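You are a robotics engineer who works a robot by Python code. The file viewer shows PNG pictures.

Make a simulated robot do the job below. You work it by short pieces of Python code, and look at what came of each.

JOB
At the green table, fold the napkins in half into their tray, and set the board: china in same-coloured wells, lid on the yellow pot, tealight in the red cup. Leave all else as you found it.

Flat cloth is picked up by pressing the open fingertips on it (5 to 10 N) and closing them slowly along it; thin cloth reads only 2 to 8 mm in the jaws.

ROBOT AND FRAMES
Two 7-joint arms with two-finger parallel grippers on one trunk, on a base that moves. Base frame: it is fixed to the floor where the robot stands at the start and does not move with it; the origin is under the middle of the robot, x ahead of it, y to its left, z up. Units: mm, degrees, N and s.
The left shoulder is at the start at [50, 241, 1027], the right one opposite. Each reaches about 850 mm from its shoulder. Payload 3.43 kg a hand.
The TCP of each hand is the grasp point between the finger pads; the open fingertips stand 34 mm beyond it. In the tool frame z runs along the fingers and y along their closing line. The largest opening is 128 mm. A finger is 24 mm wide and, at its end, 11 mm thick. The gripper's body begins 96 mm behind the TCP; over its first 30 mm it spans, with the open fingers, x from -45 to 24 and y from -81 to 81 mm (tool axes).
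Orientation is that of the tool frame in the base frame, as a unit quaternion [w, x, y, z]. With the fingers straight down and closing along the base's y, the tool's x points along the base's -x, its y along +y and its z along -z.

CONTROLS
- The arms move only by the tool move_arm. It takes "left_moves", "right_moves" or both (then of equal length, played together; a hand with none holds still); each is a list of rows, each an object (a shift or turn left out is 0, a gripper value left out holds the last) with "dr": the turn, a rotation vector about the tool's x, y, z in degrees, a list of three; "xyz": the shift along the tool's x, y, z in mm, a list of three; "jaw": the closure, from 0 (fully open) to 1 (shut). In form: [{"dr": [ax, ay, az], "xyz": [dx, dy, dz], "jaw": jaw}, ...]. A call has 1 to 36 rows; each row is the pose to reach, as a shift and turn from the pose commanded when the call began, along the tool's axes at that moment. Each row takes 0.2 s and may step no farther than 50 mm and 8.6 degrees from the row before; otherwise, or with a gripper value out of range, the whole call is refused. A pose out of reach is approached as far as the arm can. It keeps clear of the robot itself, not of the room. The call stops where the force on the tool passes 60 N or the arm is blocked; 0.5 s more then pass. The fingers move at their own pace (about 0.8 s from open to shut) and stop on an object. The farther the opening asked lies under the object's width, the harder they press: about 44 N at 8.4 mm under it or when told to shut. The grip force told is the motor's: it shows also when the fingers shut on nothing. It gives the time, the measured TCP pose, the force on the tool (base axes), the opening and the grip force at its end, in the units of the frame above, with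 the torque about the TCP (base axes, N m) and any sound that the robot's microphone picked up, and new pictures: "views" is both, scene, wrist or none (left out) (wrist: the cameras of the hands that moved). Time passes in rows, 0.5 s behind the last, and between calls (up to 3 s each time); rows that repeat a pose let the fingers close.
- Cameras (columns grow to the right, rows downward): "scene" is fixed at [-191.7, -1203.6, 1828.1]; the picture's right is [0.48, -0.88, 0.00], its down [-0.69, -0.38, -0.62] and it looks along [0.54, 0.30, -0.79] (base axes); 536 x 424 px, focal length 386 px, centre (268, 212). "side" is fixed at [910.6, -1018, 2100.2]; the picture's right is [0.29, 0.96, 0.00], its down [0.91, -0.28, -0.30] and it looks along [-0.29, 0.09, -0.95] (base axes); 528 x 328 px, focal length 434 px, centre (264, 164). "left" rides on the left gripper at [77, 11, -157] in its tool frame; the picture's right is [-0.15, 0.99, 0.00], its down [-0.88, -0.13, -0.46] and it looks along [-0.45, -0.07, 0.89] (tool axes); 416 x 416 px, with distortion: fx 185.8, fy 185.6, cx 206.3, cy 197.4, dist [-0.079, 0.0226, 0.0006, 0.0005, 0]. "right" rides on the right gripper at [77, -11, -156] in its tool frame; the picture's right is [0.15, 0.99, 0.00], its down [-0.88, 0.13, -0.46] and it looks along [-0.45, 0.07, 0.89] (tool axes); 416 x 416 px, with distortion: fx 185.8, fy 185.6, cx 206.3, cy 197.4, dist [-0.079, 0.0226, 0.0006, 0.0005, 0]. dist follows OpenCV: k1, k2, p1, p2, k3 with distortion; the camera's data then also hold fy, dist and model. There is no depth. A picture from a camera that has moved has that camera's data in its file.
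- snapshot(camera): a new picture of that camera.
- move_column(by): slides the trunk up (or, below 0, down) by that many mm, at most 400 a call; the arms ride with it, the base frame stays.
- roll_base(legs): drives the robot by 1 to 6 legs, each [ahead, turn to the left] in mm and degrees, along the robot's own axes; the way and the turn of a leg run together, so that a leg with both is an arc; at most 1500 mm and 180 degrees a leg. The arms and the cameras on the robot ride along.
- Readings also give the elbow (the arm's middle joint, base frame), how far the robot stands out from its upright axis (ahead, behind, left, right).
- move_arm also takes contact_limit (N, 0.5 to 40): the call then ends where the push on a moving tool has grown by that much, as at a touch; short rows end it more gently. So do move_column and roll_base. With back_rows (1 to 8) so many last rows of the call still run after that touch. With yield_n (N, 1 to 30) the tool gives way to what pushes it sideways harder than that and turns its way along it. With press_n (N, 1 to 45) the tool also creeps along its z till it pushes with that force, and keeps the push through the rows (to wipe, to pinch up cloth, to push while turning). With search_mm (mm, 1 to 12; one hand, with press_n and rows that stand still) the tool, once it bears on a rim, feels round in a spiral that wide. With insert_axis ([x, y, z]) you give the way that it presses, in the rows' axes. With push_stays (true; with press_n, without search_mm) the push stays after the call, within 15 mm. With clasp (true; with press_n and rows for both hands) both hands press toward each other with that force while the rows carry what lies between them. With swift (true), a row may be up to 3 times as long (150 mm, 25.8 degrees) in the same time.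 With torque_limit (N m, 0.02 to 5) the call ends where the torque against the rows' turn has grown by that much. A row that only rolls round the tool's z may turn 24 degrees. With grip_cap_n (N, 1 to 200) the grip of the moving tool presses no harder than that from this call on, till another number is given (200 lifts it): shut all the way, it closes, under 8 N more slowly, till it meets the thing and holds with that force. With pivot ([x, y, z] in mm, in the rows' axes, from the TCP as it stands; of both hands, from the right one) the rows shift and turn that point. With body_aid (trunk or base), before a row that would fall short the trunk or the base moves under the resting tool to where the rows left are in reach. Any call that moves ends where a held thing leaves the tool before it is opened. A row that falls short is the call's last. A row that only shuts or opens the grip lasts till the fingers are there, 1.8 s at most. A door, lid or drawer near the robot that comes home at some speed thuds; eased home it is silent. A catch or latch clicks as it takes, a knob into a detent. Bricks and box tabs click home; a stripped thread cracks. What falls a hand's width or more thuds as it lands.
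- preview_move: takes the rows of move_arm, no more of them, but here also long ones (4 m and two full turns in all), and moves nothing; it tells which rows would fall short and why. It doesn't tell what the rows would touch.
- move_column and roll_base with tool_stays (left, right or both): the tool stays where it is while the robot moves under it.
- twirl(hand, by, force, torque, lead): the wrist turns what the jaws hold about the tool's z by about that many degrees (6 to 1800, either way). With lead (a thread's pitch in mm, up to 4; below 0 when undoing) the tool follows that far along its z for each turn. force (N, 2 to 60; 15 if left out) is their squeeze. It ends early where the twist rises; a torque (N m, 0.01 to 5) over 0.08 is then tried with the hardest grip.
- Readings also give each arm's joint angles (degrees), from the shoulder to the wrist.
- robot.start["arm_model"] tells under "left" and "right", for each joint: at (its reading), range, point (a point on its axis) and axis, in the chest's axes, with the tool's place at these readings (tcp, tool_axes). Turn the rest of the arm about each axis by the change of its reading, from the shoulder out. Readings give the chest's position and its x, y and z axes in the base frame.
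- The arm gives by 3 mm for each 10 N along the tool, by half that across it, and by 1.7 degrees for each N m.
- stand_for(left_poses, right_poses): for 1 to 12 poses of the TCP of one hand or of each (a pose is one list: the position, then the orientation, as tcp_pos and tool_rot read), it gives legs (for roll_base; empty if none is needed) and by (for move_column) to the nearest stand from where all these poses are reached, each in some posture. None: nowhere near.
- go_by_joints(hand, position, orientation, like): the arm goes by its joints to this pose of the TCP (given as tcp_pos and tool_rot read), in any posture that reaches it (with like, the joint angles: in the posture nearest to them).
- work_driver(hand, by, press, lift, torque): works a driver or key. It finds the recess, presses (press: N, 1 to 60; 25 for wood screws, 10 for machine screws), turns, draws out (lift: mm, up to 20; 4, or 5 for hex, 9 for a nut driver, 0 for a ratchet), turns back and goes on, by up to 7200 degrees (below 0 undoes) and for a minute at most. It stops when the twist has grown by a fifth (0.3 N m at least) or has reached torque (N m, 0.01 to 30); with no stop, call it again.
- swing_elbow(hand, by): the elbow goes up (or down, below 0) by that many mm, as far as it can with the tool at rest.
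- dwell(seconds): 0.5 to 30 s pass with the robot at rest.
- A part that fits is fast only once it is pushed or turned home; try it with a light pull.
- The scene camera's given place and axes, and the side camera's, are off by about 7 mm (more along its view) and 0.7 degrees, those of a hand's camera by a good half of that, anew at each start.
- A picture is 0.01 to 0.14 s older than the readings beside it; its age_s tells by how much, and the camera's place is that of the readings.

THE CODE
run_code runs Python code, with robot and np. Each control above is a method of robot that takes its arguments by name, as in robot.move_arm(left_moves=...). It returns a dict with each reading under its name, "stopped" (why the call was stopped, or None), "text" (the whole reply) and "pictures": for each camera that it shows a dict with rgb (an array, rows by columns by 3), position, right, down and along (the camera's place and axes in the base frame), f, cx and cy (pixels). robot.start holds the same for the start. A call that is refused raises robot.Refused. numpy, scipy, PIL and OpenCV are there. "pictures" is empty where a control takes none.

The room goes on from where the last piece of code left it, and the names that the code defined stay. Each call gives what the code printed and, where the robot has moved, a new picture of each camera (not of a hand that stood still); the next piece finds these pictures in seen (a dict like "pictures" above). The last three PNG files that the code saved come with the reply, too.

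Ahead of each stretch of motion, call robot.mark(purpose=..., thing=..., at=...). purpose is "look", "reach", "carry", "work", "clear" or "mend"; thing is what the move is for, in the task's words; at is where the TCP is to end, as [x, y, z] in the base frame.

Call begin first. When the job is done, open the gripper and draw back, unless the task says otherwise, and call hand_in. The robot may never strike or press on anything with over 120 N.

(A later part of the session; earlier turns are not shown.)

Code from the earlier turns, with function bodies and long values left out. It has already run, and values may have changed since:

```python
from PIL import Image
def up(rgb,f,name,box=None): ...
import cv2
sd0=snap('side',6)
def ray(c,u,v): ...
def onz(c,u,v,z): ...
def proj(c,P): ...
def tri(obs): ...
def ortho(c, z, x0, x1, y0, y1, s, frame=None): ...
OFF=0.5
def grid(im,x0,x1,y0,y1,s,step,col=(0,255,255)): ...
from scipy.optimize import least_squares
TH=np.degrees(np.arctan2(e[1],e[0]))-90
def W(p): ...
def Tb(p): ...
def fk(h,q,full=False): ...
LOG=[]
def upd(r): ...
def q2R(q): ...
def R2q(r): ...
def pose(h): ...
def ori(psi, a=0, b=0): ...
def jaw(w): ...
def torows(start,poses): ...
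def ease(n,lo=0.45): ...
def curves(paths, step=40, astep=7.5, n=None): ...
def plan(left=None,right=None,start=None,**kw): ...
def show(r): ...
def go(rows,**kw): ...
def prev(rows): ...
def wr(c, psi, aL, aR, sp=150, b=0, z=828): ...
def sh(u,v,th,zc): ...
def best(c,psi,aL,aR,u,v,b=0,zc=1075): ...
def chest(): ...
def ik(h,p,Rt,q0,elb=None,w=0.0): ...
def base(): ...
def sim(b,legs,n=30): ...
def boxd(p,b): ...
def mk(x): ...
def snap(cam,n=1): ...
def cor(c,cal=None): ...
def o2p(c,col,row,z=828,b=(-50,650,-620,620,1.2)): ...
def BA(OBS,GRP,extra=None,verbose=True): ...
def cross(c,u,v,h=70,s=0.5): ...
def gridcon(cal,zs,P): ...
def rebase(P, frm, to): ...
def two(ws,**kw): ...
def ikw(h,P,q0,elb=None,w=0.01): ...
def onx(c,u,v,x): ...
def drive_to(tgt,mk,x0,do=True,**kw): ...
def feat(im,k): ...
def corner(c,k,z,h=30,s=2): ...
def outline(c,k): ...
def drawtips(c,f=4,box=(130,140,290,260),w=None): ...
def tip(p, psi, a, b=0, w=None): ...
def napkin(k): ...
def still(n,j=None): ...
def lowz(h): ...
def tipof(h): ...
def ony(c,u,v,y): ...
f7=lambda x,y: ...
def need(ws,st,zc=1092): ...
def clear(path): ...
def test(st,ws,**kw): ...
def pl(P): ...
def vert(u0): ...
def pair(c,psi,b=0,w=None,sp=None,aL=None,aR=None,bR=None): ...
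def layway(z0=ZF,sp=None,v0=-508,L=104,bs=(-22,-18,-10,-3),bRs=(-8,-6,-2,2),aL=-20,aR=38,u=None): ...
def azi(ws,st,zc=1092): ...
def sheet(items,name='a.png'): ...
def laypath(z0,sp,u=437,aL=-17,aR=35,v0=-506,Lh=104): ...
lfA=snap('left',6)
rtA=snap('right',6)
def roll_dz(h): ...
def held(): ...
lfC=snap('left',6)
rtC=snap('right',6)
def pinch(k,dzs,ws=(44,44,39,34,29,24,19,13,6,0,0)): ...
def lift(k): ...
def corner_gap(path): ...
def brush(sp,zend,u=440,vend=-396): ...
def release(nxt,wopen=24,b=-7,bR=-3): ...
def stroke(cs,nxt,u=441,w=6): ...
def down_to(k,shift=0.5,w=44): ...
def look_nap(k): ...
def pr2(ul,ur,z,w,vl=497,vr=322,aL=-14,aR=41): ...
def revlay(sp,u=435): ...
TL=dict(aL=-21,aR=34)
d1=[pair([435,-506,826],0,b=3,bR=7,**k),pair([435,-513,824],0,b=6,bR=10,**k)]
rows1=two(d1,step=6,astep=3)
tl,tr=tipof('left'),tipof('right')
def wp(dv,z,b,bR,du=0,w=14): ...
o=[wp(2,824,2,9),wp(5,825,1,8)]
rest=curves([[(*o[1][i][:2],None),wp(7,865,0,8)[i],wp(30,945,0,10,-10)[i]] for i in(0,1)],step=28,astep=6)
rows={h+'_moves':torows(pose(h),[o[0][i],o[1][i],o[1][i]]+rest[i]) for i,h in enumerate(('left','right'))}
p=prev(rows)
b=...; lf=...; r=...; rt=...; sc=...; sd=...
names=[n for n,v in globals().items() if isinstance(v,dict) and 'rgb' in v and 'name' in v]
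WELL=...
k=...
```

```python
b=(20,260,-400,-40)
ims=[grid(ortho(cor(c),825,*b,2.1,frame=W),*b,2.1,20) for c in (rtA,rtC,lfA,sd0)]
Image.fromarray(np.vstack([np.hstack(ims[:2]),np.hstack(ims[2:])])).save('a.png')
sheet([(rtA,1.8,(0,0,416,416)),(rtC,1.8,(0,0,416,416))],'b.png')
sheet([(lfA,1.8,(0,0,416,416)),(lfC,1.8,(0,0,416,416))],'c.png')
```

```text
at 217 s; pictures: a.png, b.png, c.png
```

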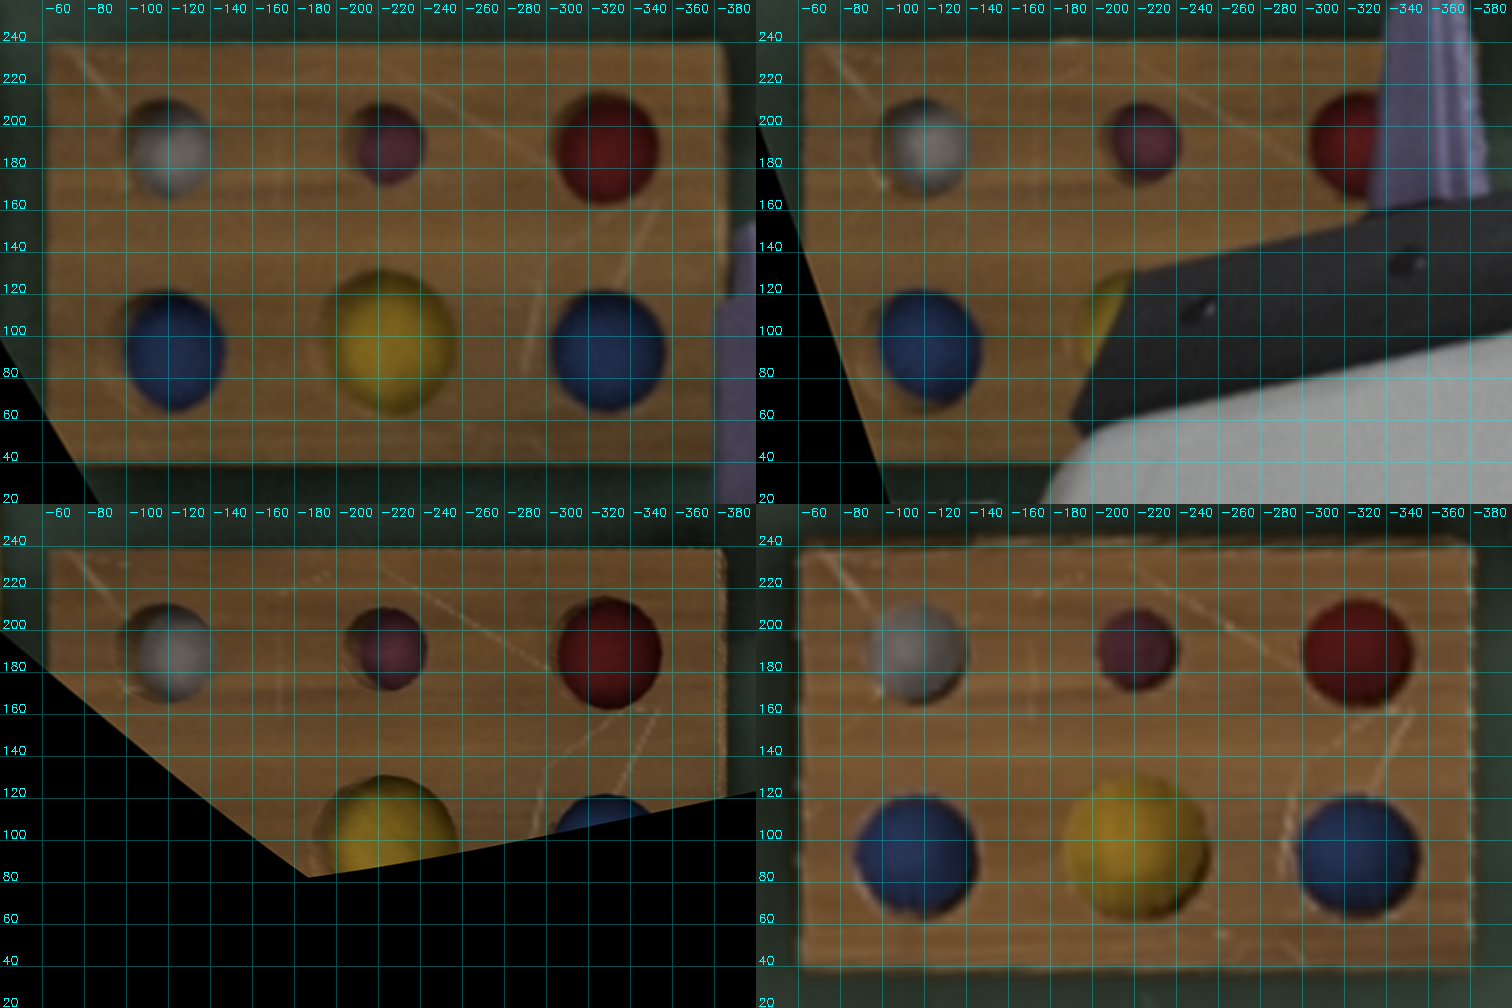

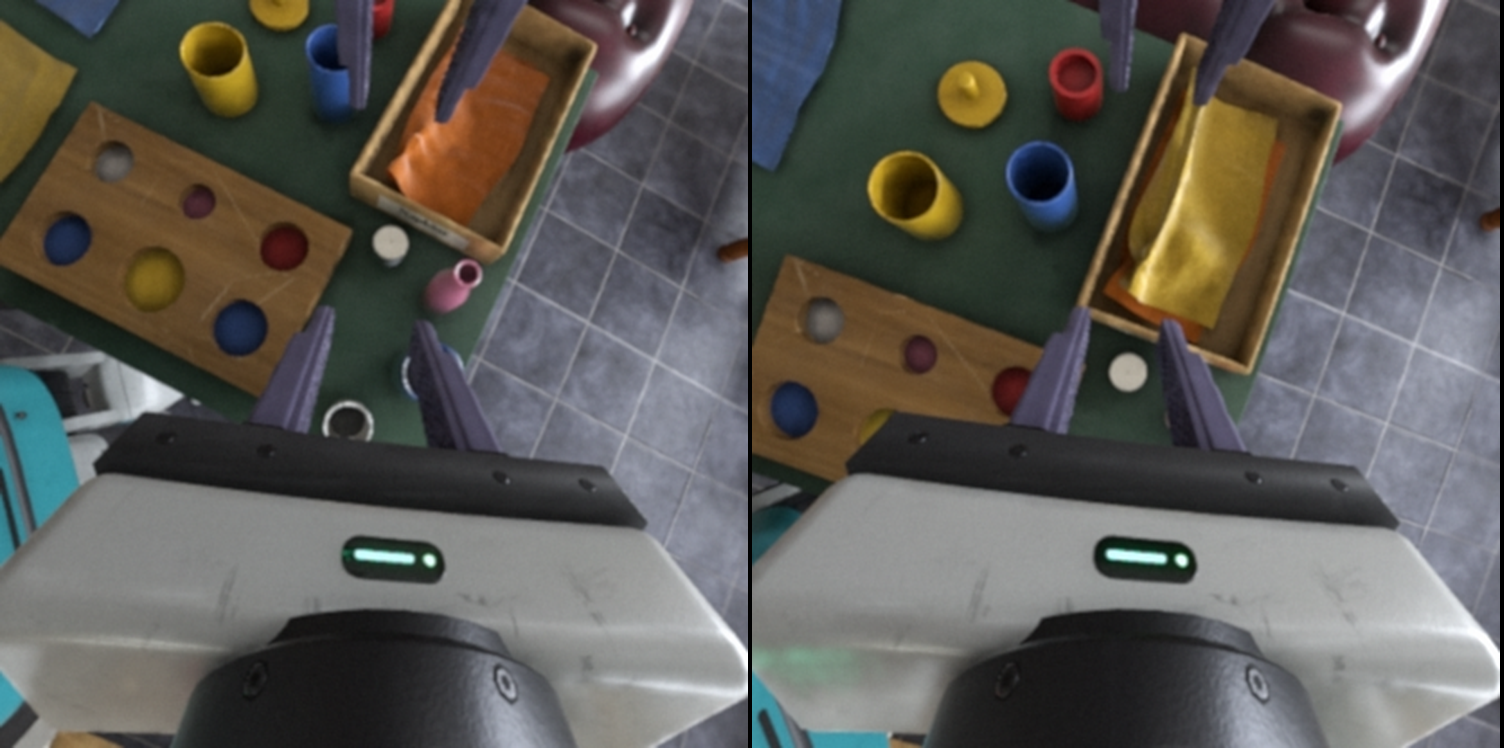

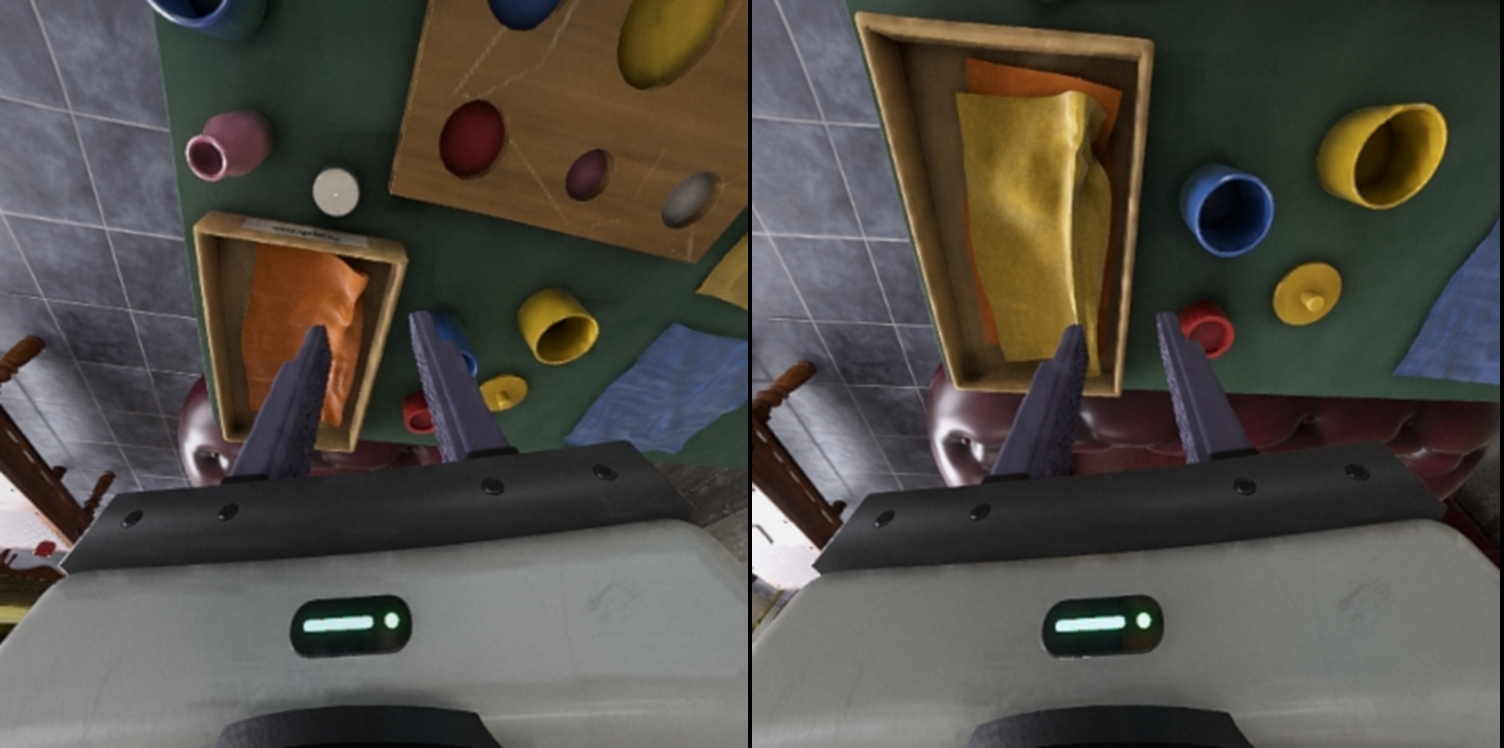

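```python
from scipy.ndimage import map_coordinates, gaussian_filter1d
def samp(c,P):
    uv=proj(c,W(P))-OFF; im=np.asarray(c['rgb']).astype(float)
    return np.stack([map_coordinates(im[...,k],[uv[:,1],uv[:,0]],order=3,mode='nearest') for k in range(3)],1)
def edgepts(c,cen,r,dr=3.5,angs=None,feat=None,sgn=0,sig=0.5):
    angs=np.arange(0,360,6) if angs is None else np.array(angs)
    rr=np.arange(r-dr-2,r+dr+2,0.1); a=np.radians(angs)
    P=np.array(cen)[None,None]+np.stack([np.outer(np.cos(a),rr),np.outer(np.sin(a),rr),np.zeros((len(a),len(rr)))],-1)
    S=samp(c,P.reshape(-1,3)).reshape(len(a),len(rr),3)
    if feat is None: G=np.linalg.norm(gaussian_filter1d(S,sig*10,axis=1,order=1),axis=2)
    else:
        G=gaussian_filter1d(feat(S),sig*10,axis=1,order=1); G=abs(G) if sgn==0 else G*sgn
    G[:,:20]=-1e9; G[:,-20:]=-1e9
    k=G.argmax(1); ok=(k>20)&(k<len(rr)-21)
    return P[np.arange(len(a)),k][ok],(G.max(1)*10)[ok],angs[ok]
def circfit(P,w=None,r0=None):
    w=np.ones(len(P)) if w is None else np.sqrt(w/np.median(w))
    m=P[:,:2].mean(0)
    if r0: s=least_squares(lambda x:w*(np.linalg.norm(P[:,:2]-x,axis=1)-r0),m,loss='soft_l1',f_scale=.3); x=np.r_[s.x,r0]
    else: s=least_squares(lambda x:w*(np.linalg.norm(P[:,:2]-x[:2],axis=1)-x[2]),np.r_[m,np.linalg.norm(P[:,:2]-m,axis=1).mean()],loss='soft_l1',f_scale=.3); x=s.x
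    return x,np.median(abs(s.fun))
def facing(c,cen,half,away=False,st=5):
    d=Tb(c['position'])-np.array(cen); a=np.degrees(np.arctan2(d[1],d[0]))+(180 if away else 0); return np.arange(a-half,a+half+.1,st)
W0=dict(wB1=(93,-117.5,59),wY=(97,-221,70),wB2=(93,-327,59),wW=(189,-117,48),wP=(191,-222,40),wR=(189,-327,54))
for k,(u,v,d) in W0.items():
    for n in ['rtA','rtC','lfA','rt8','rtE','sd0','sd9','sdB','sc0']:
        c=cor(globals()[n]); cen=[u,v,825]
        uv=proj(c,W(cen)[None])[0]
        if c['name'] in('left','right') and not(12<uv[0]<404 and 12<uv[1]<228): continue
        P,g,a=edgepts(c,cen,d/2,angs=facing(c,cen,100))
        if len(P)>15:
            x,e=circfit(P,g); print(k,n,x[:2].round(1),'d',round(2*x[2],1),'res',round(e,2),len(P),'g',np.median(g).round(1))
```

```text
wB1 rtA [  92.2 -118.1] d 58.6 res 0.21 40 g 16.8
wB1 rtC [  92.4 -118.2] d 59.2 res 0.19 40 g 18.8
wB1 sd0 [  92.5 -116.9] d 57.3 res 0.2 41 g 20.0
wB1 sd9 [  95.7 -117.1] d 55.6 res 0.95 25 g 2.4
wB1 sdB [  93.2 -117.1] d 56.0 res 0.31 38 g 21.3
wB1 sc0 [  91.3 -117.6] d 58.3 res 0.3 41 g 25.5
wY rtA [  96.4 -223. ] d 69.6 res 0.27 41 g 10.2
wY lfA [  96.3 -223.6] d 69.1 res 0.25 36 g 25.8
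wY sd0 [  96.  -221.5] d 70.5 res 0.48 38 g 6.6
wY sd9 [  99.4 -219.4] d 68.2 res 1.11 36 g 8.1
wY sdB [  96.6 -221.2] d 69.7 res 0.95 40 g 5.1
wY sc0 [  95.6 -222.8] d 69.8 res 0.39 40 g 7.7
wB2 rtA [  92.6 -328.1] d 58.3 res 0.14 41 g 19.7
wB2 sd0 [  91.9 -326.3] d 58.7 res 0.23 39 g 21.4
wB2 sd9 [  91.9 -326.2] d 58.6 res 0.2 40 g 20.7
wB2 sdB [  91.8 -326.3] d 59.0 res 0.22 36 g 16.8
wB2 sc0 [  91.9 -327.3] d 58.7 res 0.22 41 g 25.5
wW rtA [ 189.  -117.3] d 48.4 res 0.57 39 g 5.6
wW rtC [ 188.8 -118.3] d 48.3 res 0.17 40 g 9.2
wW lfA [ 188.6 -119. ] d 47.8 res 0.2 41 g 15.7
wW rtE [ 189.3 -118.4] d 48.1 res 0.15 39 g 8.8
wW sd0 [ 191.2 -116.7] d 45.1 res 0.73 39 g 6.3
wW sd9 [ 188.2 -115.2] d 48.5 res 1.15 25 g 1.7
wW sdB [ 189.2 -117.1] d 46.2 res 0.46 40 g 8.9
wW sc0 [ 188.7 -117. ] d 48.7 res 0.61 39 g 9.2
wP rtA [ 191.  -223.7] d 38.3 res 0.18 40 g 15.3
wP rtC [ 191.5 -223.1] d 39.2 res 0.11 41 g 17.2
wP lfA [ 190.6 -223.4] d 40.1 res 0.12 41 g 29.5
wP sd0 [ 190.4 -221.7] d 38.9 res 0.22 41 g 16.9
wP sd9 [ 192.9 -220.2] d 35.4 res 1.11 19 g 12.3
wP sdB [ 190.5 -221.6] d 38.7 res 0.2 41 g 18.4
wP sc0 [ 189.7 -222.4] d 38.6 res 0.21 41 g 21.1
wR rtA [ 188.8 -328. ] d 52.3 res 0.18 41 g 19.5
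wR rtC [ 190.4 -328.1] d 51.5 res 0.18 30 g 13.7
wR lfA [ 188.7 -328.7] d 53.3 res 0.16 41 g 39.3
wR sd0 [ 188.5 -326.4] d 52.7 res 0.19 41 g 20.6
wR sd9 [ 188.5 -326.3] d 52.5 res 0.2 41 g 20.4
wR sdB [ 188.5 -326.3] d 52.6 res 0.2 41 g 20.4
wR sc0 [ 188.3 -327.2] d 52.6 res 0.25 41 g 29.7
at 217 s; pictures: none, as the robot has not moved
```

```python
WELL=dict(wB1=(92.3,-118.1,58.7),wY=(96.3,-223.3,69.6),wB2=(92.6,-328.1,58.7),wW=(188.9,-118.3,48.2),wP=(191.0,-223.4,39.5),wR=(188.8,-328.3,52.8))
TH0=dict(white=(57.5,-467.8,861.5,45),blue2=(134.2,-514.9,874,57),vase=(220.9,-499.9,900,26),tea=(246.9,-423.9,824.8,38),pot=(335.7,-168.2,853.6,67),blue1=(385,-286.8,871,57),red=(508,-268.5,836,51),lid=(465.4,-166.4,809.5,69))
def circ(cen,r,n=90):
    a=np.linspace(0,2*np.pi,n); return np.array(cen)+np.c_[r*np.cos(a),r*np.sin(a),0*a]
def over(c,circs,size=300,mar=8,pts=None,gain=1.0):
    uvs=[proj(c,W(circ(ce,r)))-OFF for ce,r in circs]; A=np.vstack(uvs); m=(A.max(0)+A.min(0))/2; h=(A.max(0)-A.min(0)).max()/2+mar; f=size/(2*h)
    M=np.array([[f,0,-(m[0]-h)*f],[0,f,-(m[1]-h)*f]])
    im=cv2.warpAffine(np.asarray(c['rgb']).astype(np.float32)*gain,M,(size,size),flags=cv2.INTER_CUBIC).clip(0,255).astype(np.uint8)
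    for uv in uvs:
        for p in (uv-(m-h))[::2]*f: cv2.circle(im,(int(round(p[0])),int(round(p[1]))),0,(0,255,0),-1)
    return im
VIEWS=dict(pot=['rtA','rtC','lfA','lfC','rtR'],blue1=['rtC','lfC','rtR','lfE','rtE'],red=['rtC','lfC','lfR','rtR','rtE'],lid=['rtC','lfC','rtR','lfE','rtE'])
rowsim=[]
for k,vs in VIEWS.items():
    u,v,z,d=TH0[k]
    rowsim.append(np.hstack([over(cor(globals()[n]),[([u,v,z],d/2),([u,v,800],d/2)],gain=1.3) for n in vs]))
Image.fromarray(np.vstack(rowsim)).save('a.png')
VIEWS2=dict(white=['rtA','rt8','lf8','sc0','sd0'],blue2=['rtA','rt8','lfA','sc0','sd0'],vase=['rtA','rt8','lfA','sc0','sd0'],tea=['rtA','rtC','lfA','sc0','sd0'])
rowsim=[]
for k,vs in VIEWS2.items():
    u,v,z,d=TH0[k]
    rowsim.append(np.hstack([over(cor(globals()[n]),[([u,v,z],d/2),([u,v,800],d/2 if k!='vase' else 19)],gain=1.3) for n in vs]))
Image.fromarray(np.vstack(rowsim)).save('b.png')
```

```text
at 217 s; pictures: a.png, b.png
```

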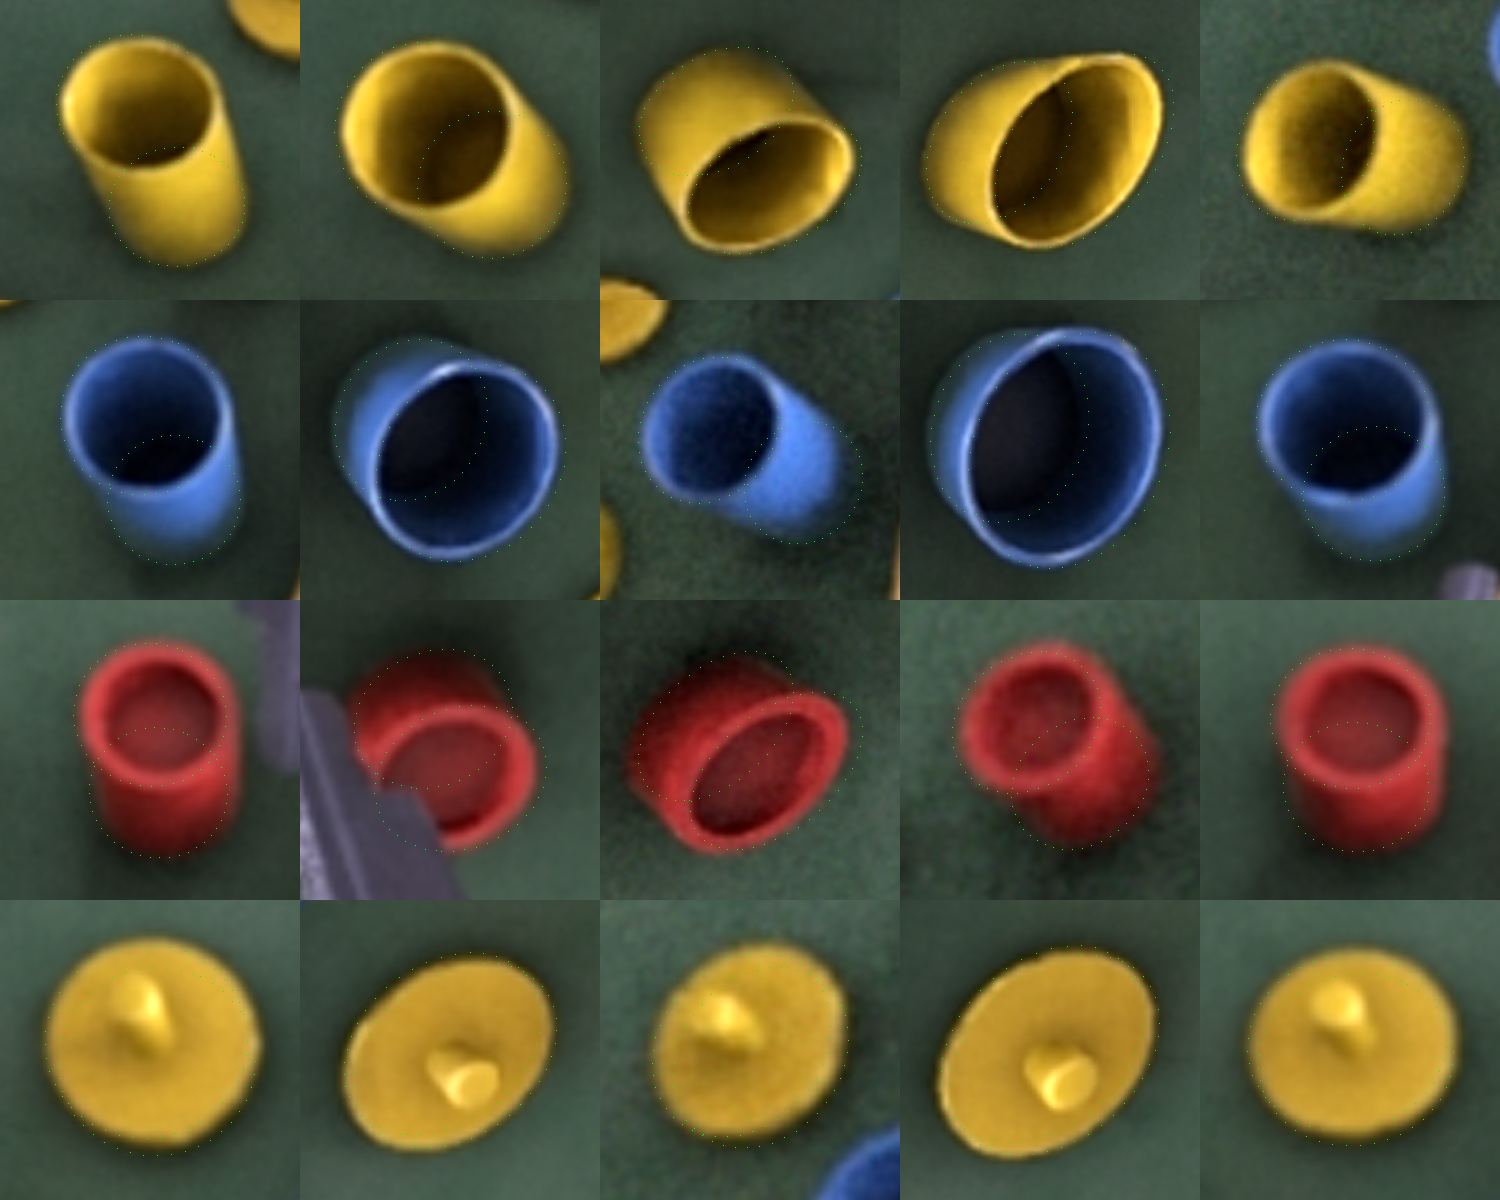

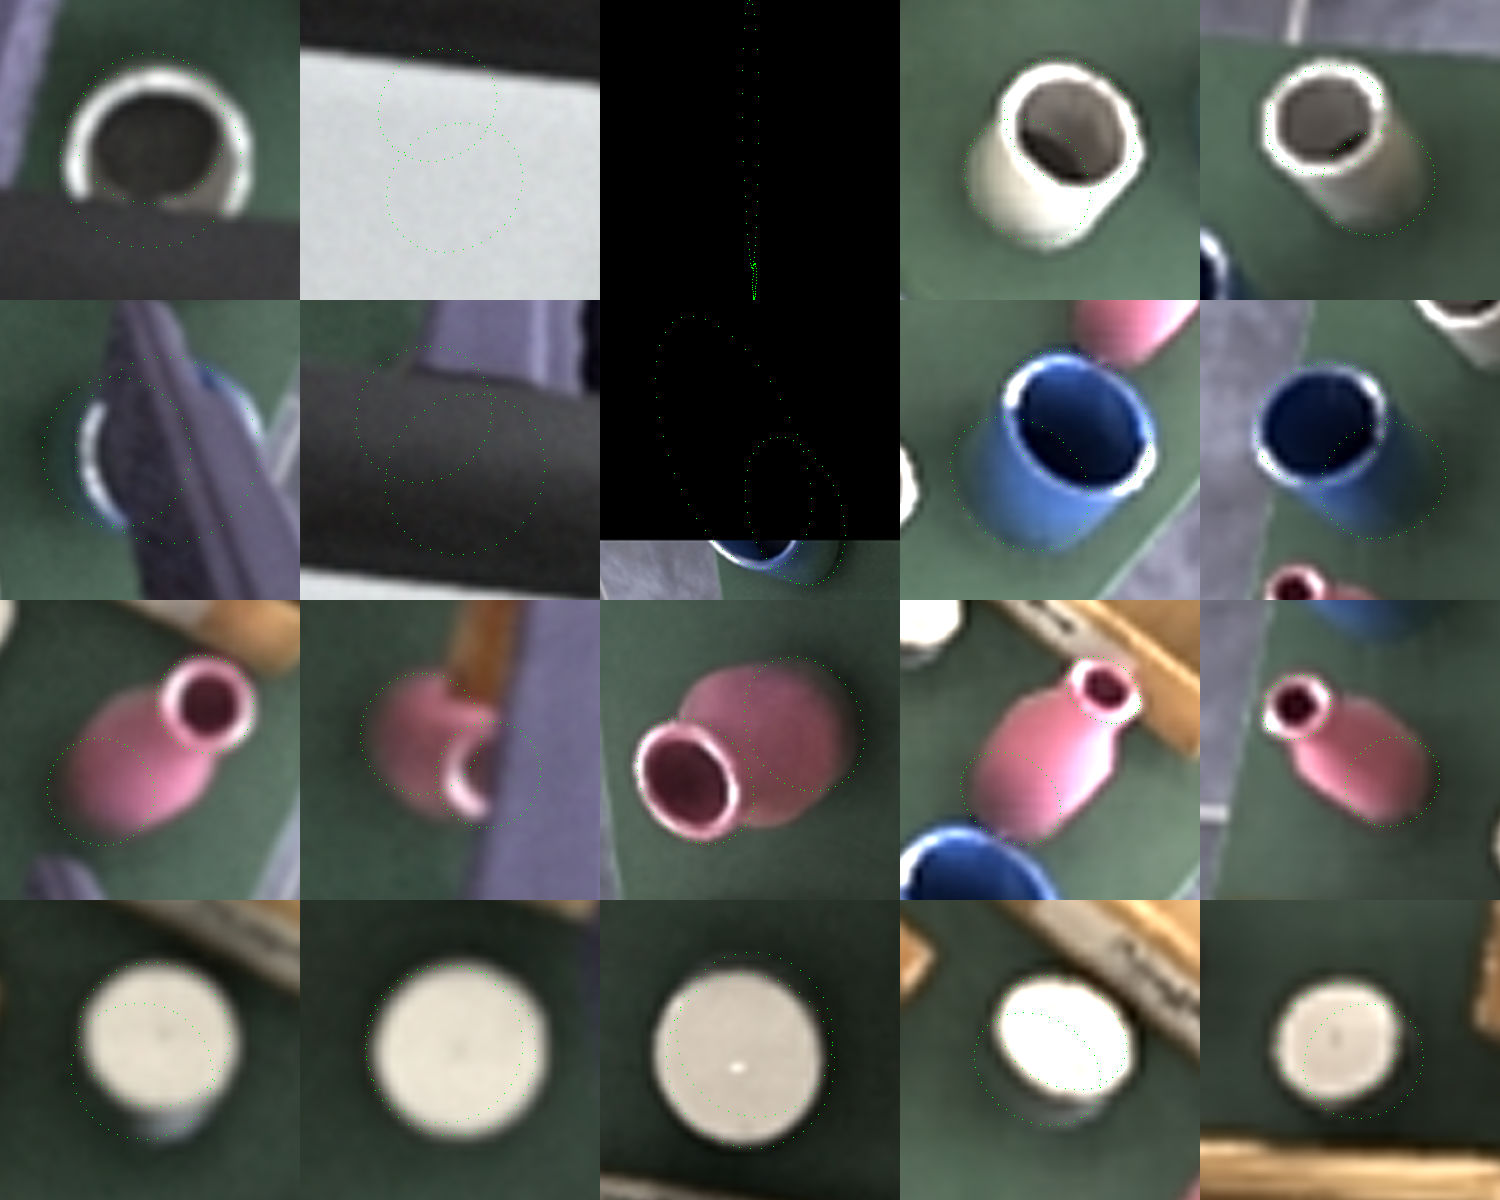

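```python
from scipy.spatial import ConvexHull
def hull(c,circs):
    A=np.vstack([proj(c,W(circ(ce,r,121)[:-1]))-OFF for ce,r in circs]); return A[ConvexHull(A).vertices]
def resamp(H,n=80):
    Hc=np.vstack([H,H[:1]]); s=np.r_[0,np.cumsum(np.linalg.norm(np.diff(Hc,axis=0),axis=1))]; t=np.linspace(0,s[-1],n,endpoint=False)
    f=lambda t:np.c_[np.interp(t%s[-1],s,Hc[:,0]),np.interp(t%s[-1],s,Hc[:,1])]
    P=f(t); T_=f(t+.5)-f(t-.5); T_/=np.linalg.norm(T_,axis=1)[:,None]; return P,np.c_[T_[:,1],-T_[:,0]]
def sdist(H,Q):
    E=np.roll(H,-1,0)-H; N=np.c_[E[:,1],-E[:,0]]/np.linalg.norm(E,axis=1)[:,None]
    return (Q@N.T-(H*N).sum(1)).max(1)
def siled(c,circs,feat,rng=2.5,n=80,minc=8):
    H=hull(c,circs); P,N=resamp(H,n); t=np.arange(-rng-1.5,rng+1.5,.1); Q=P[:,None]+t[None,:,None]*N[:,None]
    im=feat(np.asarray(c['rgb']).astype(float)); S=map_coordinates(im,[Q[...,1],Q[...,0]],order=3,mode='nearest')
    G=-gaussian_filter1d(S,5,axis=1,order=1)*10; G[:,:15]=-1e9; G[:,-15:]=-1e9; k=G.argmax(1); g=G.max(1); ok=(k>15)&(k<len(t)-16)&(g>minc)
    return Q[np.arange(n),k][ok],g[ok]
FE=dict(pot=lambda I:I[...,0]-I[...,2],lid=lambda I:I[...,0]-I[...,2],blue1=lambda I:I[...,2]-I[...,1],blue2=lambda I:I[...,2]-I[...,1],red=lambda I:I[...,0]-I[...,1],white=lambda I:I[...,0],tea=lambda I:I[...,0],vase=lambda I:I[...,0]-I[...,1])
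def silfit(cs,mk,x0,feat,its=3,rng=2.5,prior=None,minc=4):
    x=np.array(x0,float)
    for it in range(its):
        Es=[siled(c,mk(x),feat,rng if it==0 else min(rng,1.8),minc=minc) for c in cs]
        def res(x):
            o=[sdist(hull(c,mk(x)),q) for c,(q,g) in zip(cs,Es) if len(q)]
            if prior is not None: o.append((x-x0)*np.array(prior))
            return np.concatenate(o)
        s=least_squares(res,x,loss='cauchy',f_scale=.3,diff_step=None,x_scale=1.0,jac='3-point'); x=s.x
    return x,[ (len(q),round(float(np.median(abs(sdist(hull(c,mk(x)),q)))),2)) for c,(q,g) in zip(cs,Es) if len(q)]
cone=lambda x:[([x[0],x[1],x[2]],x[3]/2),([x[0],x[1],800],x[4]/2)]
FIT={}
for k,vs in dict(pot=['rtA','rtC','lfA','lfC','rtR','lfE','rtE'],blue1=['rtC','lfC','rtR','lfE','rtE'],red=['rtC','lfR','rtR','rtE'],white=['sc0','sd0','scR','sdR'],blue2=['sc0','sd0','scR','sdR']).items():
    u,v,z,d=TH0[k]; x,e=silfit([cor(globals()[n]) for n in vs],cone,[u,v,z,d,d-2],FE[k]); FIT[k]=x; print(k,x.round(1),e)
disc=lambda x:[([x[0],x[1],x[2]],x[3]/2)]
x,e=silfit([cor(globals()[n]) for n in ['rtC','lfC','rtR','lfE','rtE','lfA']],disc,[465.4,-166.4,809.5,68],FE['lid']); print('lid',x.round(1),e); FIT['lid']=x
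x,e=silfit([cor(globals()[n]) for n in ['rtA','rtC','lfA','sc0','sd0']],disc,[246.9,-423.9,824.8,37],FE['tea']); print('tea',x.round(1),e); FIT['tea']=x
m=robot.start['arm_model']['left']
print(m if not isinstance(m,dict) else {k:v for k,v in m.items()})
```

```text
pot [ 337.  -170.9  851.2   69.1   64. ] [(80, 0.21), (76, 0.21), (77, 0.2), (74, 0.49), (80, 0.31), (46, 0.69), (76, 0.21)]
blue1 [ 384.9 -289.9  872.2   57.5   51.8] [(57, 0.2), (58, 0.3), (56, 0.25), (62, 0.21), (59, 0.4)]
red [ 509.9 -271.7  835.1   52.5   51.2] [(80, 0.14), (78, 0.64), (79, 0.2), (79, 0.11)]
white [  55.9 -470.1  858.8   47.5   43.7] [(76, 0.11), (80, 0.2), (73, 0.19), (79, 0.2)]
blue2 [ 134.5 -517.5  869.6   60.8   52.7] [(63, 0.2), (56, 0.11), (63, 0.29), (55, 0.11)]
lid [ 466.4 -168.3  808.    71.8] [(80, 0.35), (80, 0.2), (80, 0.4), (80, 0.3), (80, 0.2), (64, 0.11)]
tea [ 247.5 -426.   822.8   38.3] [(80, 0.1), (80, 0.1), (80, 0.5), (80, 0.1), (80, 0.3)]
{'at': [130.29, 2.48, -102.48, 66.71, -49.11, 97.5, -117.7], 'range': [[-66.0, 170.0], [-23.0, 147.0], [-147.0, 147.0], [2.0, 144.0], [-164.0, 164.0], [-115.0, 115.0], [-172.0, 172.0]], 'point': [[50.0, 176.8, 0.0], [50.0, 241.2, 0.0], [120.9, 245.2, 60.1], [289.7, 235.0, 197.5], [346.4, 159.2, 222.9], [440.1, -20.1, 249.2], [440.0, -20.1, 194.2]], 'axis': [[0.0, -1.0, 0.0], [-0.6466, 0.0, 0.7628], [-0.7621, -0.0432, -0.646], [0.6242, 0.2159, -0.7508], [-0.4592, 0.8789, -0.1291], [0.8864, 0.4629, -0.0018], [0.0022, -0.0004, 1.0]], 'slides': [False, False, False, False, False, False, False], 'tcp': [439.6, -20.0, 13.2], 'tool_axes': [[-1.0, 0.0021, 0.0022], [0.0021, 1.0, 0.0004], [-0.0022, 0.0004, -1.0]]}
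at 217 s; pictures: none, as the robot has not moved
```

```python
def gp(c,psi,a=0,w=None,back=12,b=0):
    r=ori(psi+TH,a,b); return (W(c)-(34-back)*r.apply([0,0,1]),r,None if w is None else jaw(w))
def gpt(h,back=12):
    p,r_=pose(h); return Tb(p+r_.apply([0,0,34-back]))
IT=dict(pot=[336.8,-170.6],blue1=[384.9,-289.6],red=[509.7,-271.3],white=[56.2,-470.5],blue2=[134.7,-517.5],lid=[466.4,-168.3],tea=[247.5,-426.0],vase=[221.3,-502.3])
Lw=[gp([512,-390,950],188,-10,72),gp([*IT['red'],884],195,0,72)]
Rw=[gp([225,-500,955],12,22,80),gp([*IT['blue2'],918],25,10,80)]
rows=plan(left=Lw,right=Rw,step=32,astep=6); prev(rows)
# later poses, only previewed
prev(plan(left=[gp([*IT['red'],828],195),gp([480,-280,925],195),gp([300,-325,925],205),gp([*WELL['wR'][:2],841],215)],step=200,astep=60)) if 0 else None
def pv(**k):
    rows={h+'_moves':torows(pose(h),ws) for h,ws in k.items()}; print(robot.preview_move(**rows)['text'][:400])
pv(left=Lw+[gp([*IT['red'],828],195),gp([480,-280,925],195),gp([300,-325,925],205),gp([*WELL['wR'][:2],841],215)],right=Rw+[gp([*IT['blue2'],848],25,10)]*4)
pv(left=Lw+[gp([*IT['blue1'],920],215)]*3,right=Rw+[gp([*IT['blue2'],900],25,10),gp([*WELL['wB2'][:2],900],60,10),gp([*WELL['wB2'][:2],861],60,10)])
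```

```text
9 rows: every row is in reach
every row is in reach
every row is in reach
at 217 s; pictures: scene, side
```

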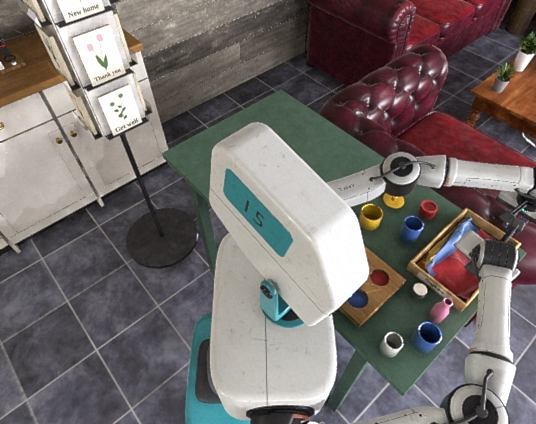

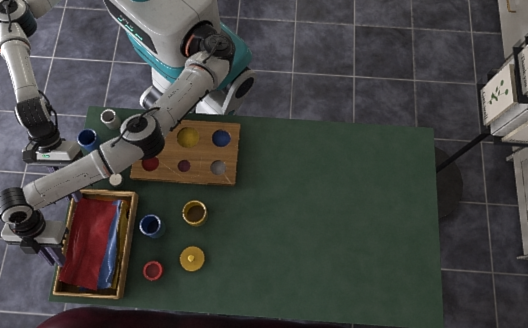

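```python
def mk(purpose,thing,P): robot.mark(purpose=purpose,thing=thing,at=[round(float(x),1) for x in P[0]])
mk('reach','red cup and blue cup',Lw[-1])
r=go(rows)
lf=snap('left'); rt=snap('right'); lfH,rtH=lf,rt
sheet([(lf,1.8,(0,0,416,416)),(rt,1.8,(0,0,416,416))],'a.png')
print(gpt('left'),gpt('right'))
o=[over(cor(lf),[([*IT['red'],835.5],25.3),([*IT['red'],800],25.3)],600,gain=1.3),over(cor(rt),[([*IT['blue2'],872],28.3),([*IT['blue2'],800],25.7)],600,gain=1.3)]
Image.fromarray(np.hstack(o)).save('b.png')
```

```text
t 219.6 stopped: None
  left T [ 509.6 -271.1  905.6] F [0.3, -1.5, 0.5] w 72.4 g 0.0 q [103.8, 47.4, -109.0, 49.0, -77.3, 89.5, -125.3] elb [ 266.6  -93.5 1140. ]
  right T [ 131.6 -520.   939.5] F [-1.8, -2.4, -2.3] w 79.9 g 0.0 q [101.4, 12.2, -89.3, 92.0, -81.1, 83.0, 15.4] elb [-145.1 -717.6 1154. ]
  base T [-229.6 -273.8] -39.7 chest [51.2, -1034.1, 1092.6] out [640.0, 280.0, 530.0, 340.0]
[ 509.6 -271.1  883.6] [ 135.  -518.2  917.8]
at 220 s; pictures: scene, right, left, side, a.png, b.png
```

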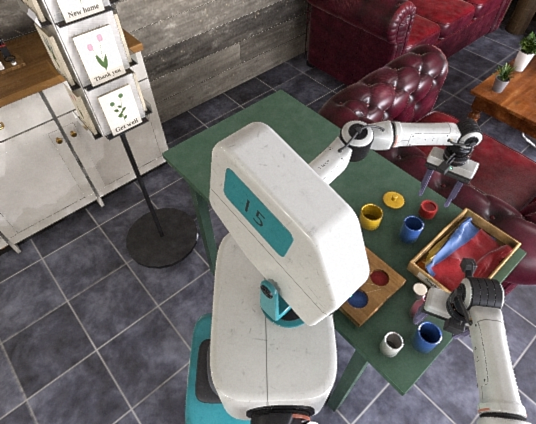

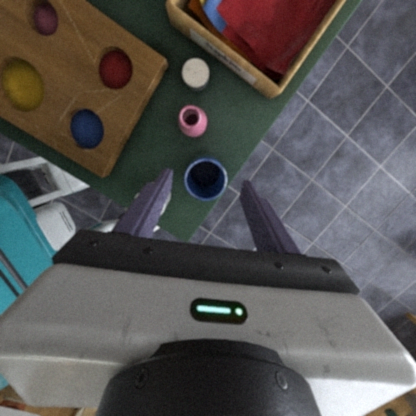

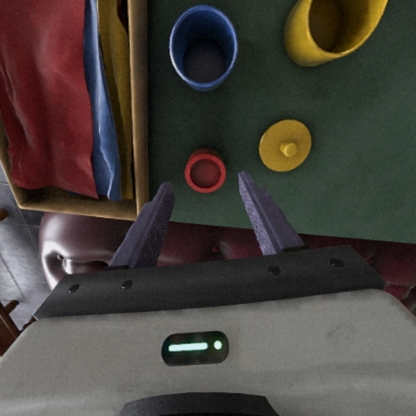

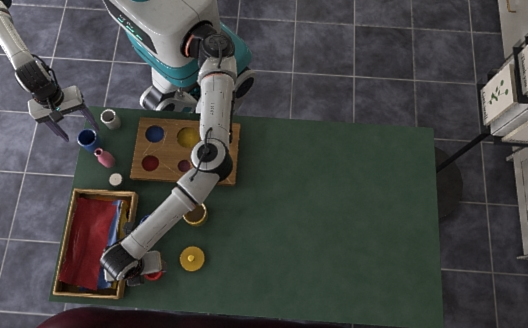

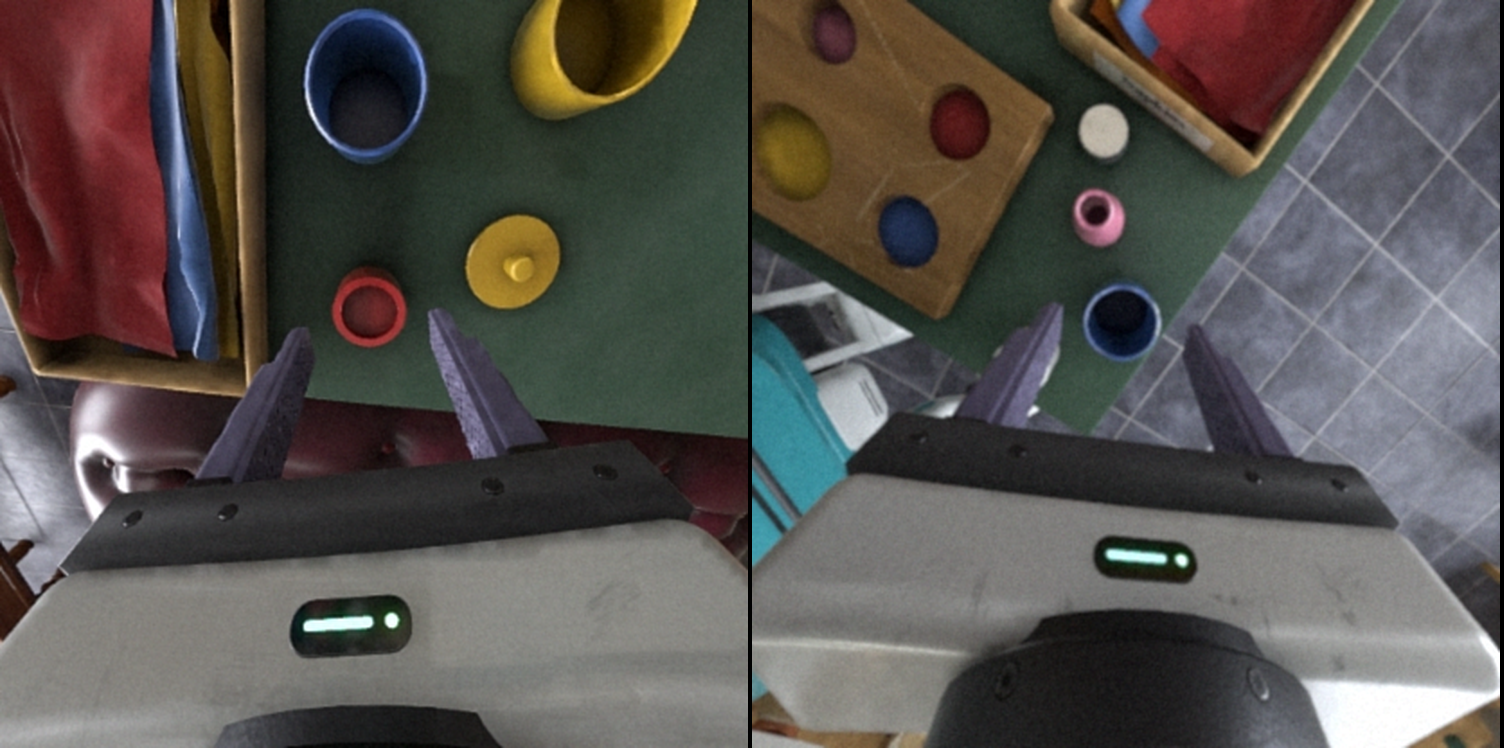

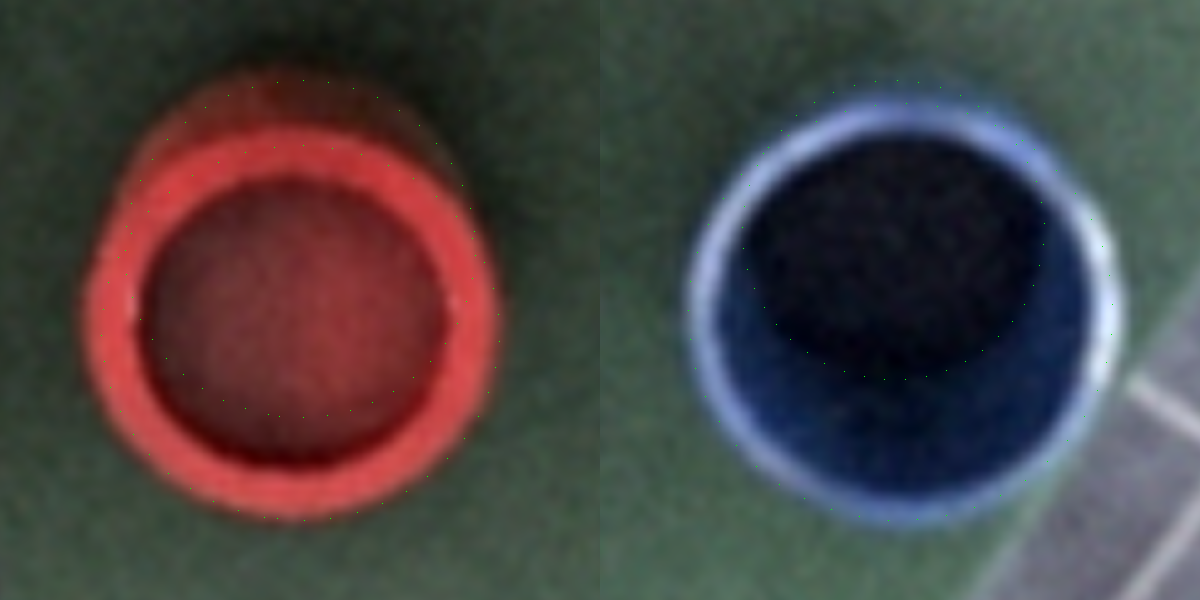

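```python
cl,cr=cor(lfH),cor(rtH)
for z in (832,835,838):
    P,g,a=edgepts(cl,[508,-271.5,z],26,angs=facing(cl,[508,-271.5,z],120,away=True)); x,e=circfit(P,g); print('red outer',z,x[:2].round(1),round(2*x[2],1),round(e,2),len(P))
    P,g,a=edgepts(cl,[508,-271.5,z],20,dr=2.5); x,e=circfit(P,g); print('red inner',z,x[:2].round(1),round(2*x[2],1),round(e,2),len(P))
P,g,a=edgepts(cr,[134.7,-517.5,872],28.5,dr=2,feat=lambda I:I[...,2],sgn=-1); x,e=circfit(P,g); print('blue2',x[:2].round(1),round(2*x[2],1),round(e,2),len(P))
P,g,a=edgepts(cl,[384.9,-289.6,872],28.5,dr=2,feat=lambda I:I[...,2],sgn=-1); x,e=circfit(P,g); print('blue1',x[:2].round(1),round(2*x[2],1),round(e,2),len(P))
for k in('wR','wB2','wP','wY'):
    u,v,d=WELL[k]; P,g,a=edgepts(cr,[u,v,825],d/2,angs=facing(cr,[u,v,825],100)); x,e=circfit(P,g); print(k,x[:2].round(1),round(2*x[2],1),round(e,2),len(P))
x,e=silfit([cl]+[cor(globals()[n]) for n in ['rtC','lfR','rtR','rtE']],cone,FIT['red'],FE['red']); print(x.round(1),e)
x,e=silfit([cl]+[cor(globals()[n]) for n in ['rtC','lfR','rtR','rtE']],cone,FIT['red'],lambda I:I[...,0]); print(x.round(1),e)
u,v,d=WELL['wR']; u2,v2,d2=WELL['wB2']
o=[over(cr,[([u,v,825],d/2),([u,v,813],d/2)],500,gain=1.5),over(cr,[([u2,v2,825],d2/2),([u2,v2,813],d2/2)],500,gain=1.5),over(cor(lfA),[([u,v,825],d/2),([u,v,813],d/2)],500,gain=1.8)]
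o2=[over(cl,[([*IT['lid'],808],35)],500,gain=1.2),over(cl,[([*IT['blue1'],872],28.3),([*IT['blue1'],800],25.7)],500,gain=1.3),over(cr,[([*IT['tea'],822.8],19),([*IT['tea'],800],19)],500,gain=1.2)]
Image.fromarray(np.vstack([np.hstack(o),np.hstack(o2)])).save('a.png')
```

```text
red outer 832 [ 509.6 -272.5] 53.0 0.12 34
red inner 832 [ 509.5 -272.4] 40.6 0.1 60
red outer 835 [ 508.6 -272.6] 52.3 0.1 49
red inner 835 [ 508.4 -272.5] 40.1 0.1 60
red outer 838 [ 507.5 -272.7] 51.6 0.11 49
red inner 838 [ 507.4 -272.6] 39.6 0.08 60
blue2 [ 135.  -518.1] 57.7 0.16 60
blue1 [ 385.3 -289.1] 56.4 0.16 60
wR [ 188.9 -328.7] 52.6 0.16 41
wB2 [  92.2 -328.3] 58.7 0.27 41
wP [ 190.7 -223.5] 39.6 0.16 41
wY [  96.1 -223.3] 70.1 0.29 41
[ 509.1 -272.4  836.3   52.    50.3] [(75, 0.5), (80, 0.19), (78, 0.46), (78, 0.29), (79, 0.2)]
[ 509.2 -272.2  836.2   52.1   51.7] [(78, 0.45), (74, 0.16), (73, 0.45), (78, 0.37), (79, 0.28)]
at 220 s; pictures: a.png
```

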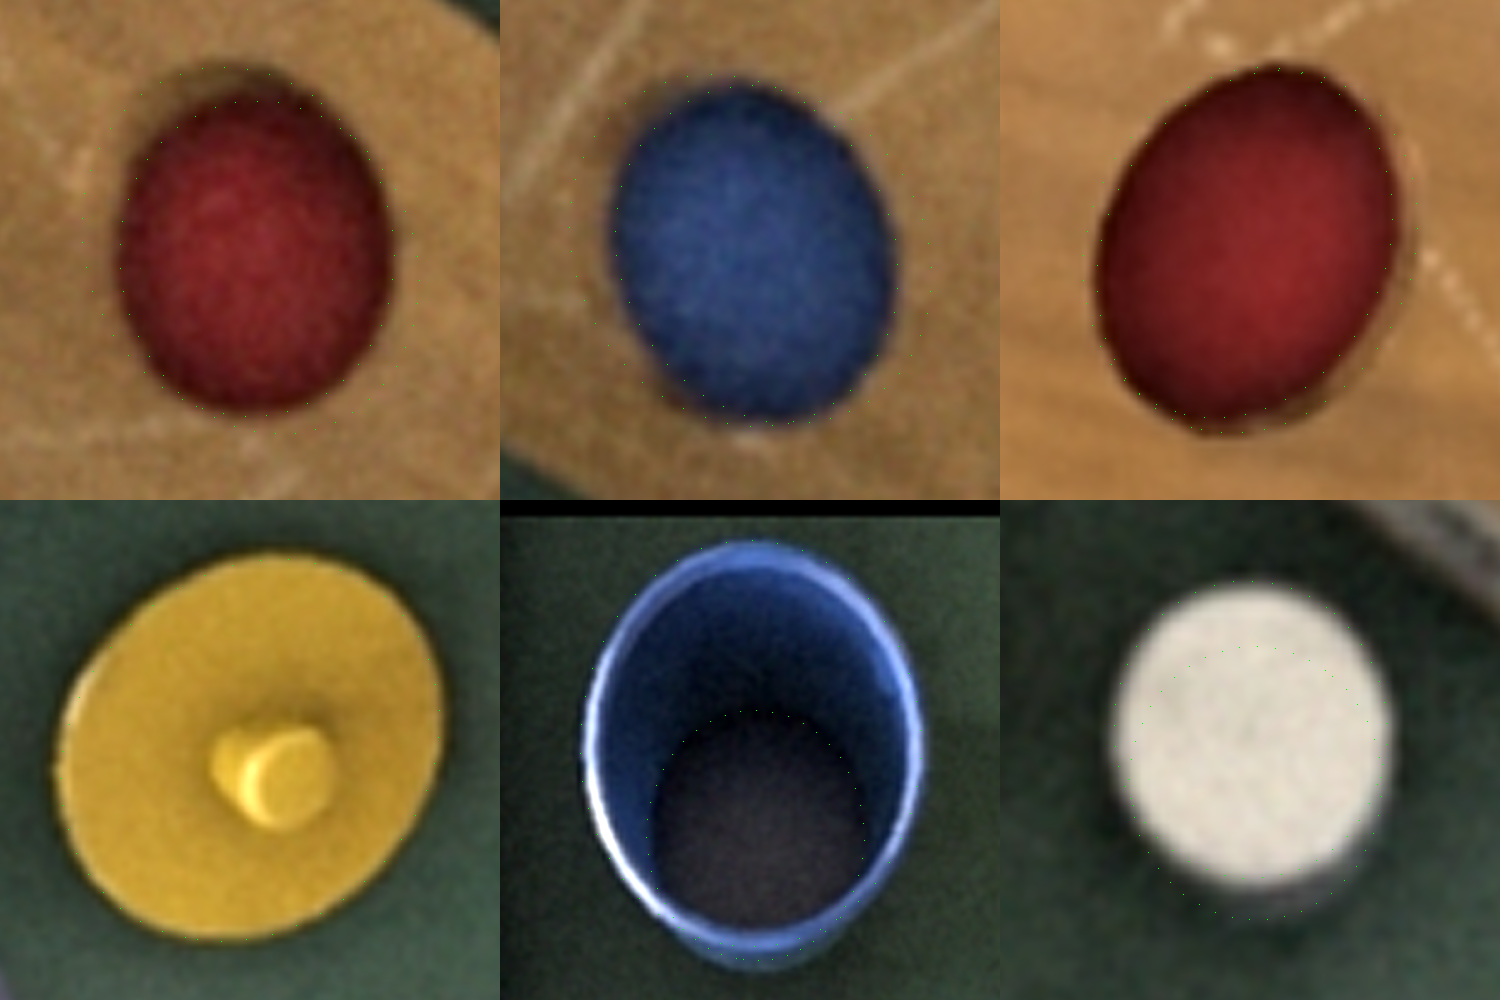

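```python
IT['red']=[508.6,-272.4]; IT['blue2']=[135.0,-518.0]; IT['blue1']=[385.2,-289.3]
WELL.update(wR=(188.8,-328.5,52.8),wB2=(92.4,-328.2,58.7),wP=(190.9,-223.4,39.6),wY=(96.2,-223.3,69.9))
Lw=[gp([*IT['red'],829],195,0,70)]; Rw=[gp([*IT['blue2'],850],25,10,76)]
rows=plan(left=Lw,right=Rw,step=18)
for h,d in(('left',52),('right',57)):
    last=rows[h+'_moves'][-1]; rows[h+'_moves']+= [dict(last),dict(last,jaw=jaw(d-12)),dict(last,jaw=jaw(d-12))]
prev(rows)
mk('reach','red cup and blue cup',Lw[-1])
r=go(rows,grip_cap_n=30)
lf=snap('left'); rt=snap('right'); print(gpt('left'),gpt('right'))
sheet([(lf,4,(120,100,300,270)),(rt,4,(120,100,300,270))],'a.png')
```

```text
7 rows: every row is in reach
t 222.5 stopped: None
  left T [ 509.1 -272.4  851.2] F [-0.8, -0.2, 0.7] w 51.3 g 26.3 q [97.8, 47.8, -108.8, 50.0, -77.6, 83.6, -124.7] elb [ 268.8  -93.7 1117. ]
  right T [ 131.7 -519.2  871.7] F [-1.2, -2.9, -1.0] w 56.2 g 25.7 q [95.4, 12.3, -94.2, 94.3, -88.1, 76.9, 17.2] elb [-142.4 -722.  1120. ]
  base T [-229.6 -273.8] -39.7 chest [51.2, -1034.0, 1092.6] out [640.0, 280.0, 530.0, 340.0]
[ 509.1 -272.4  829.2] [ 135.3 -517.6  850. ]
at 223 s; pictures: scene, right, left, side, a.png
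```

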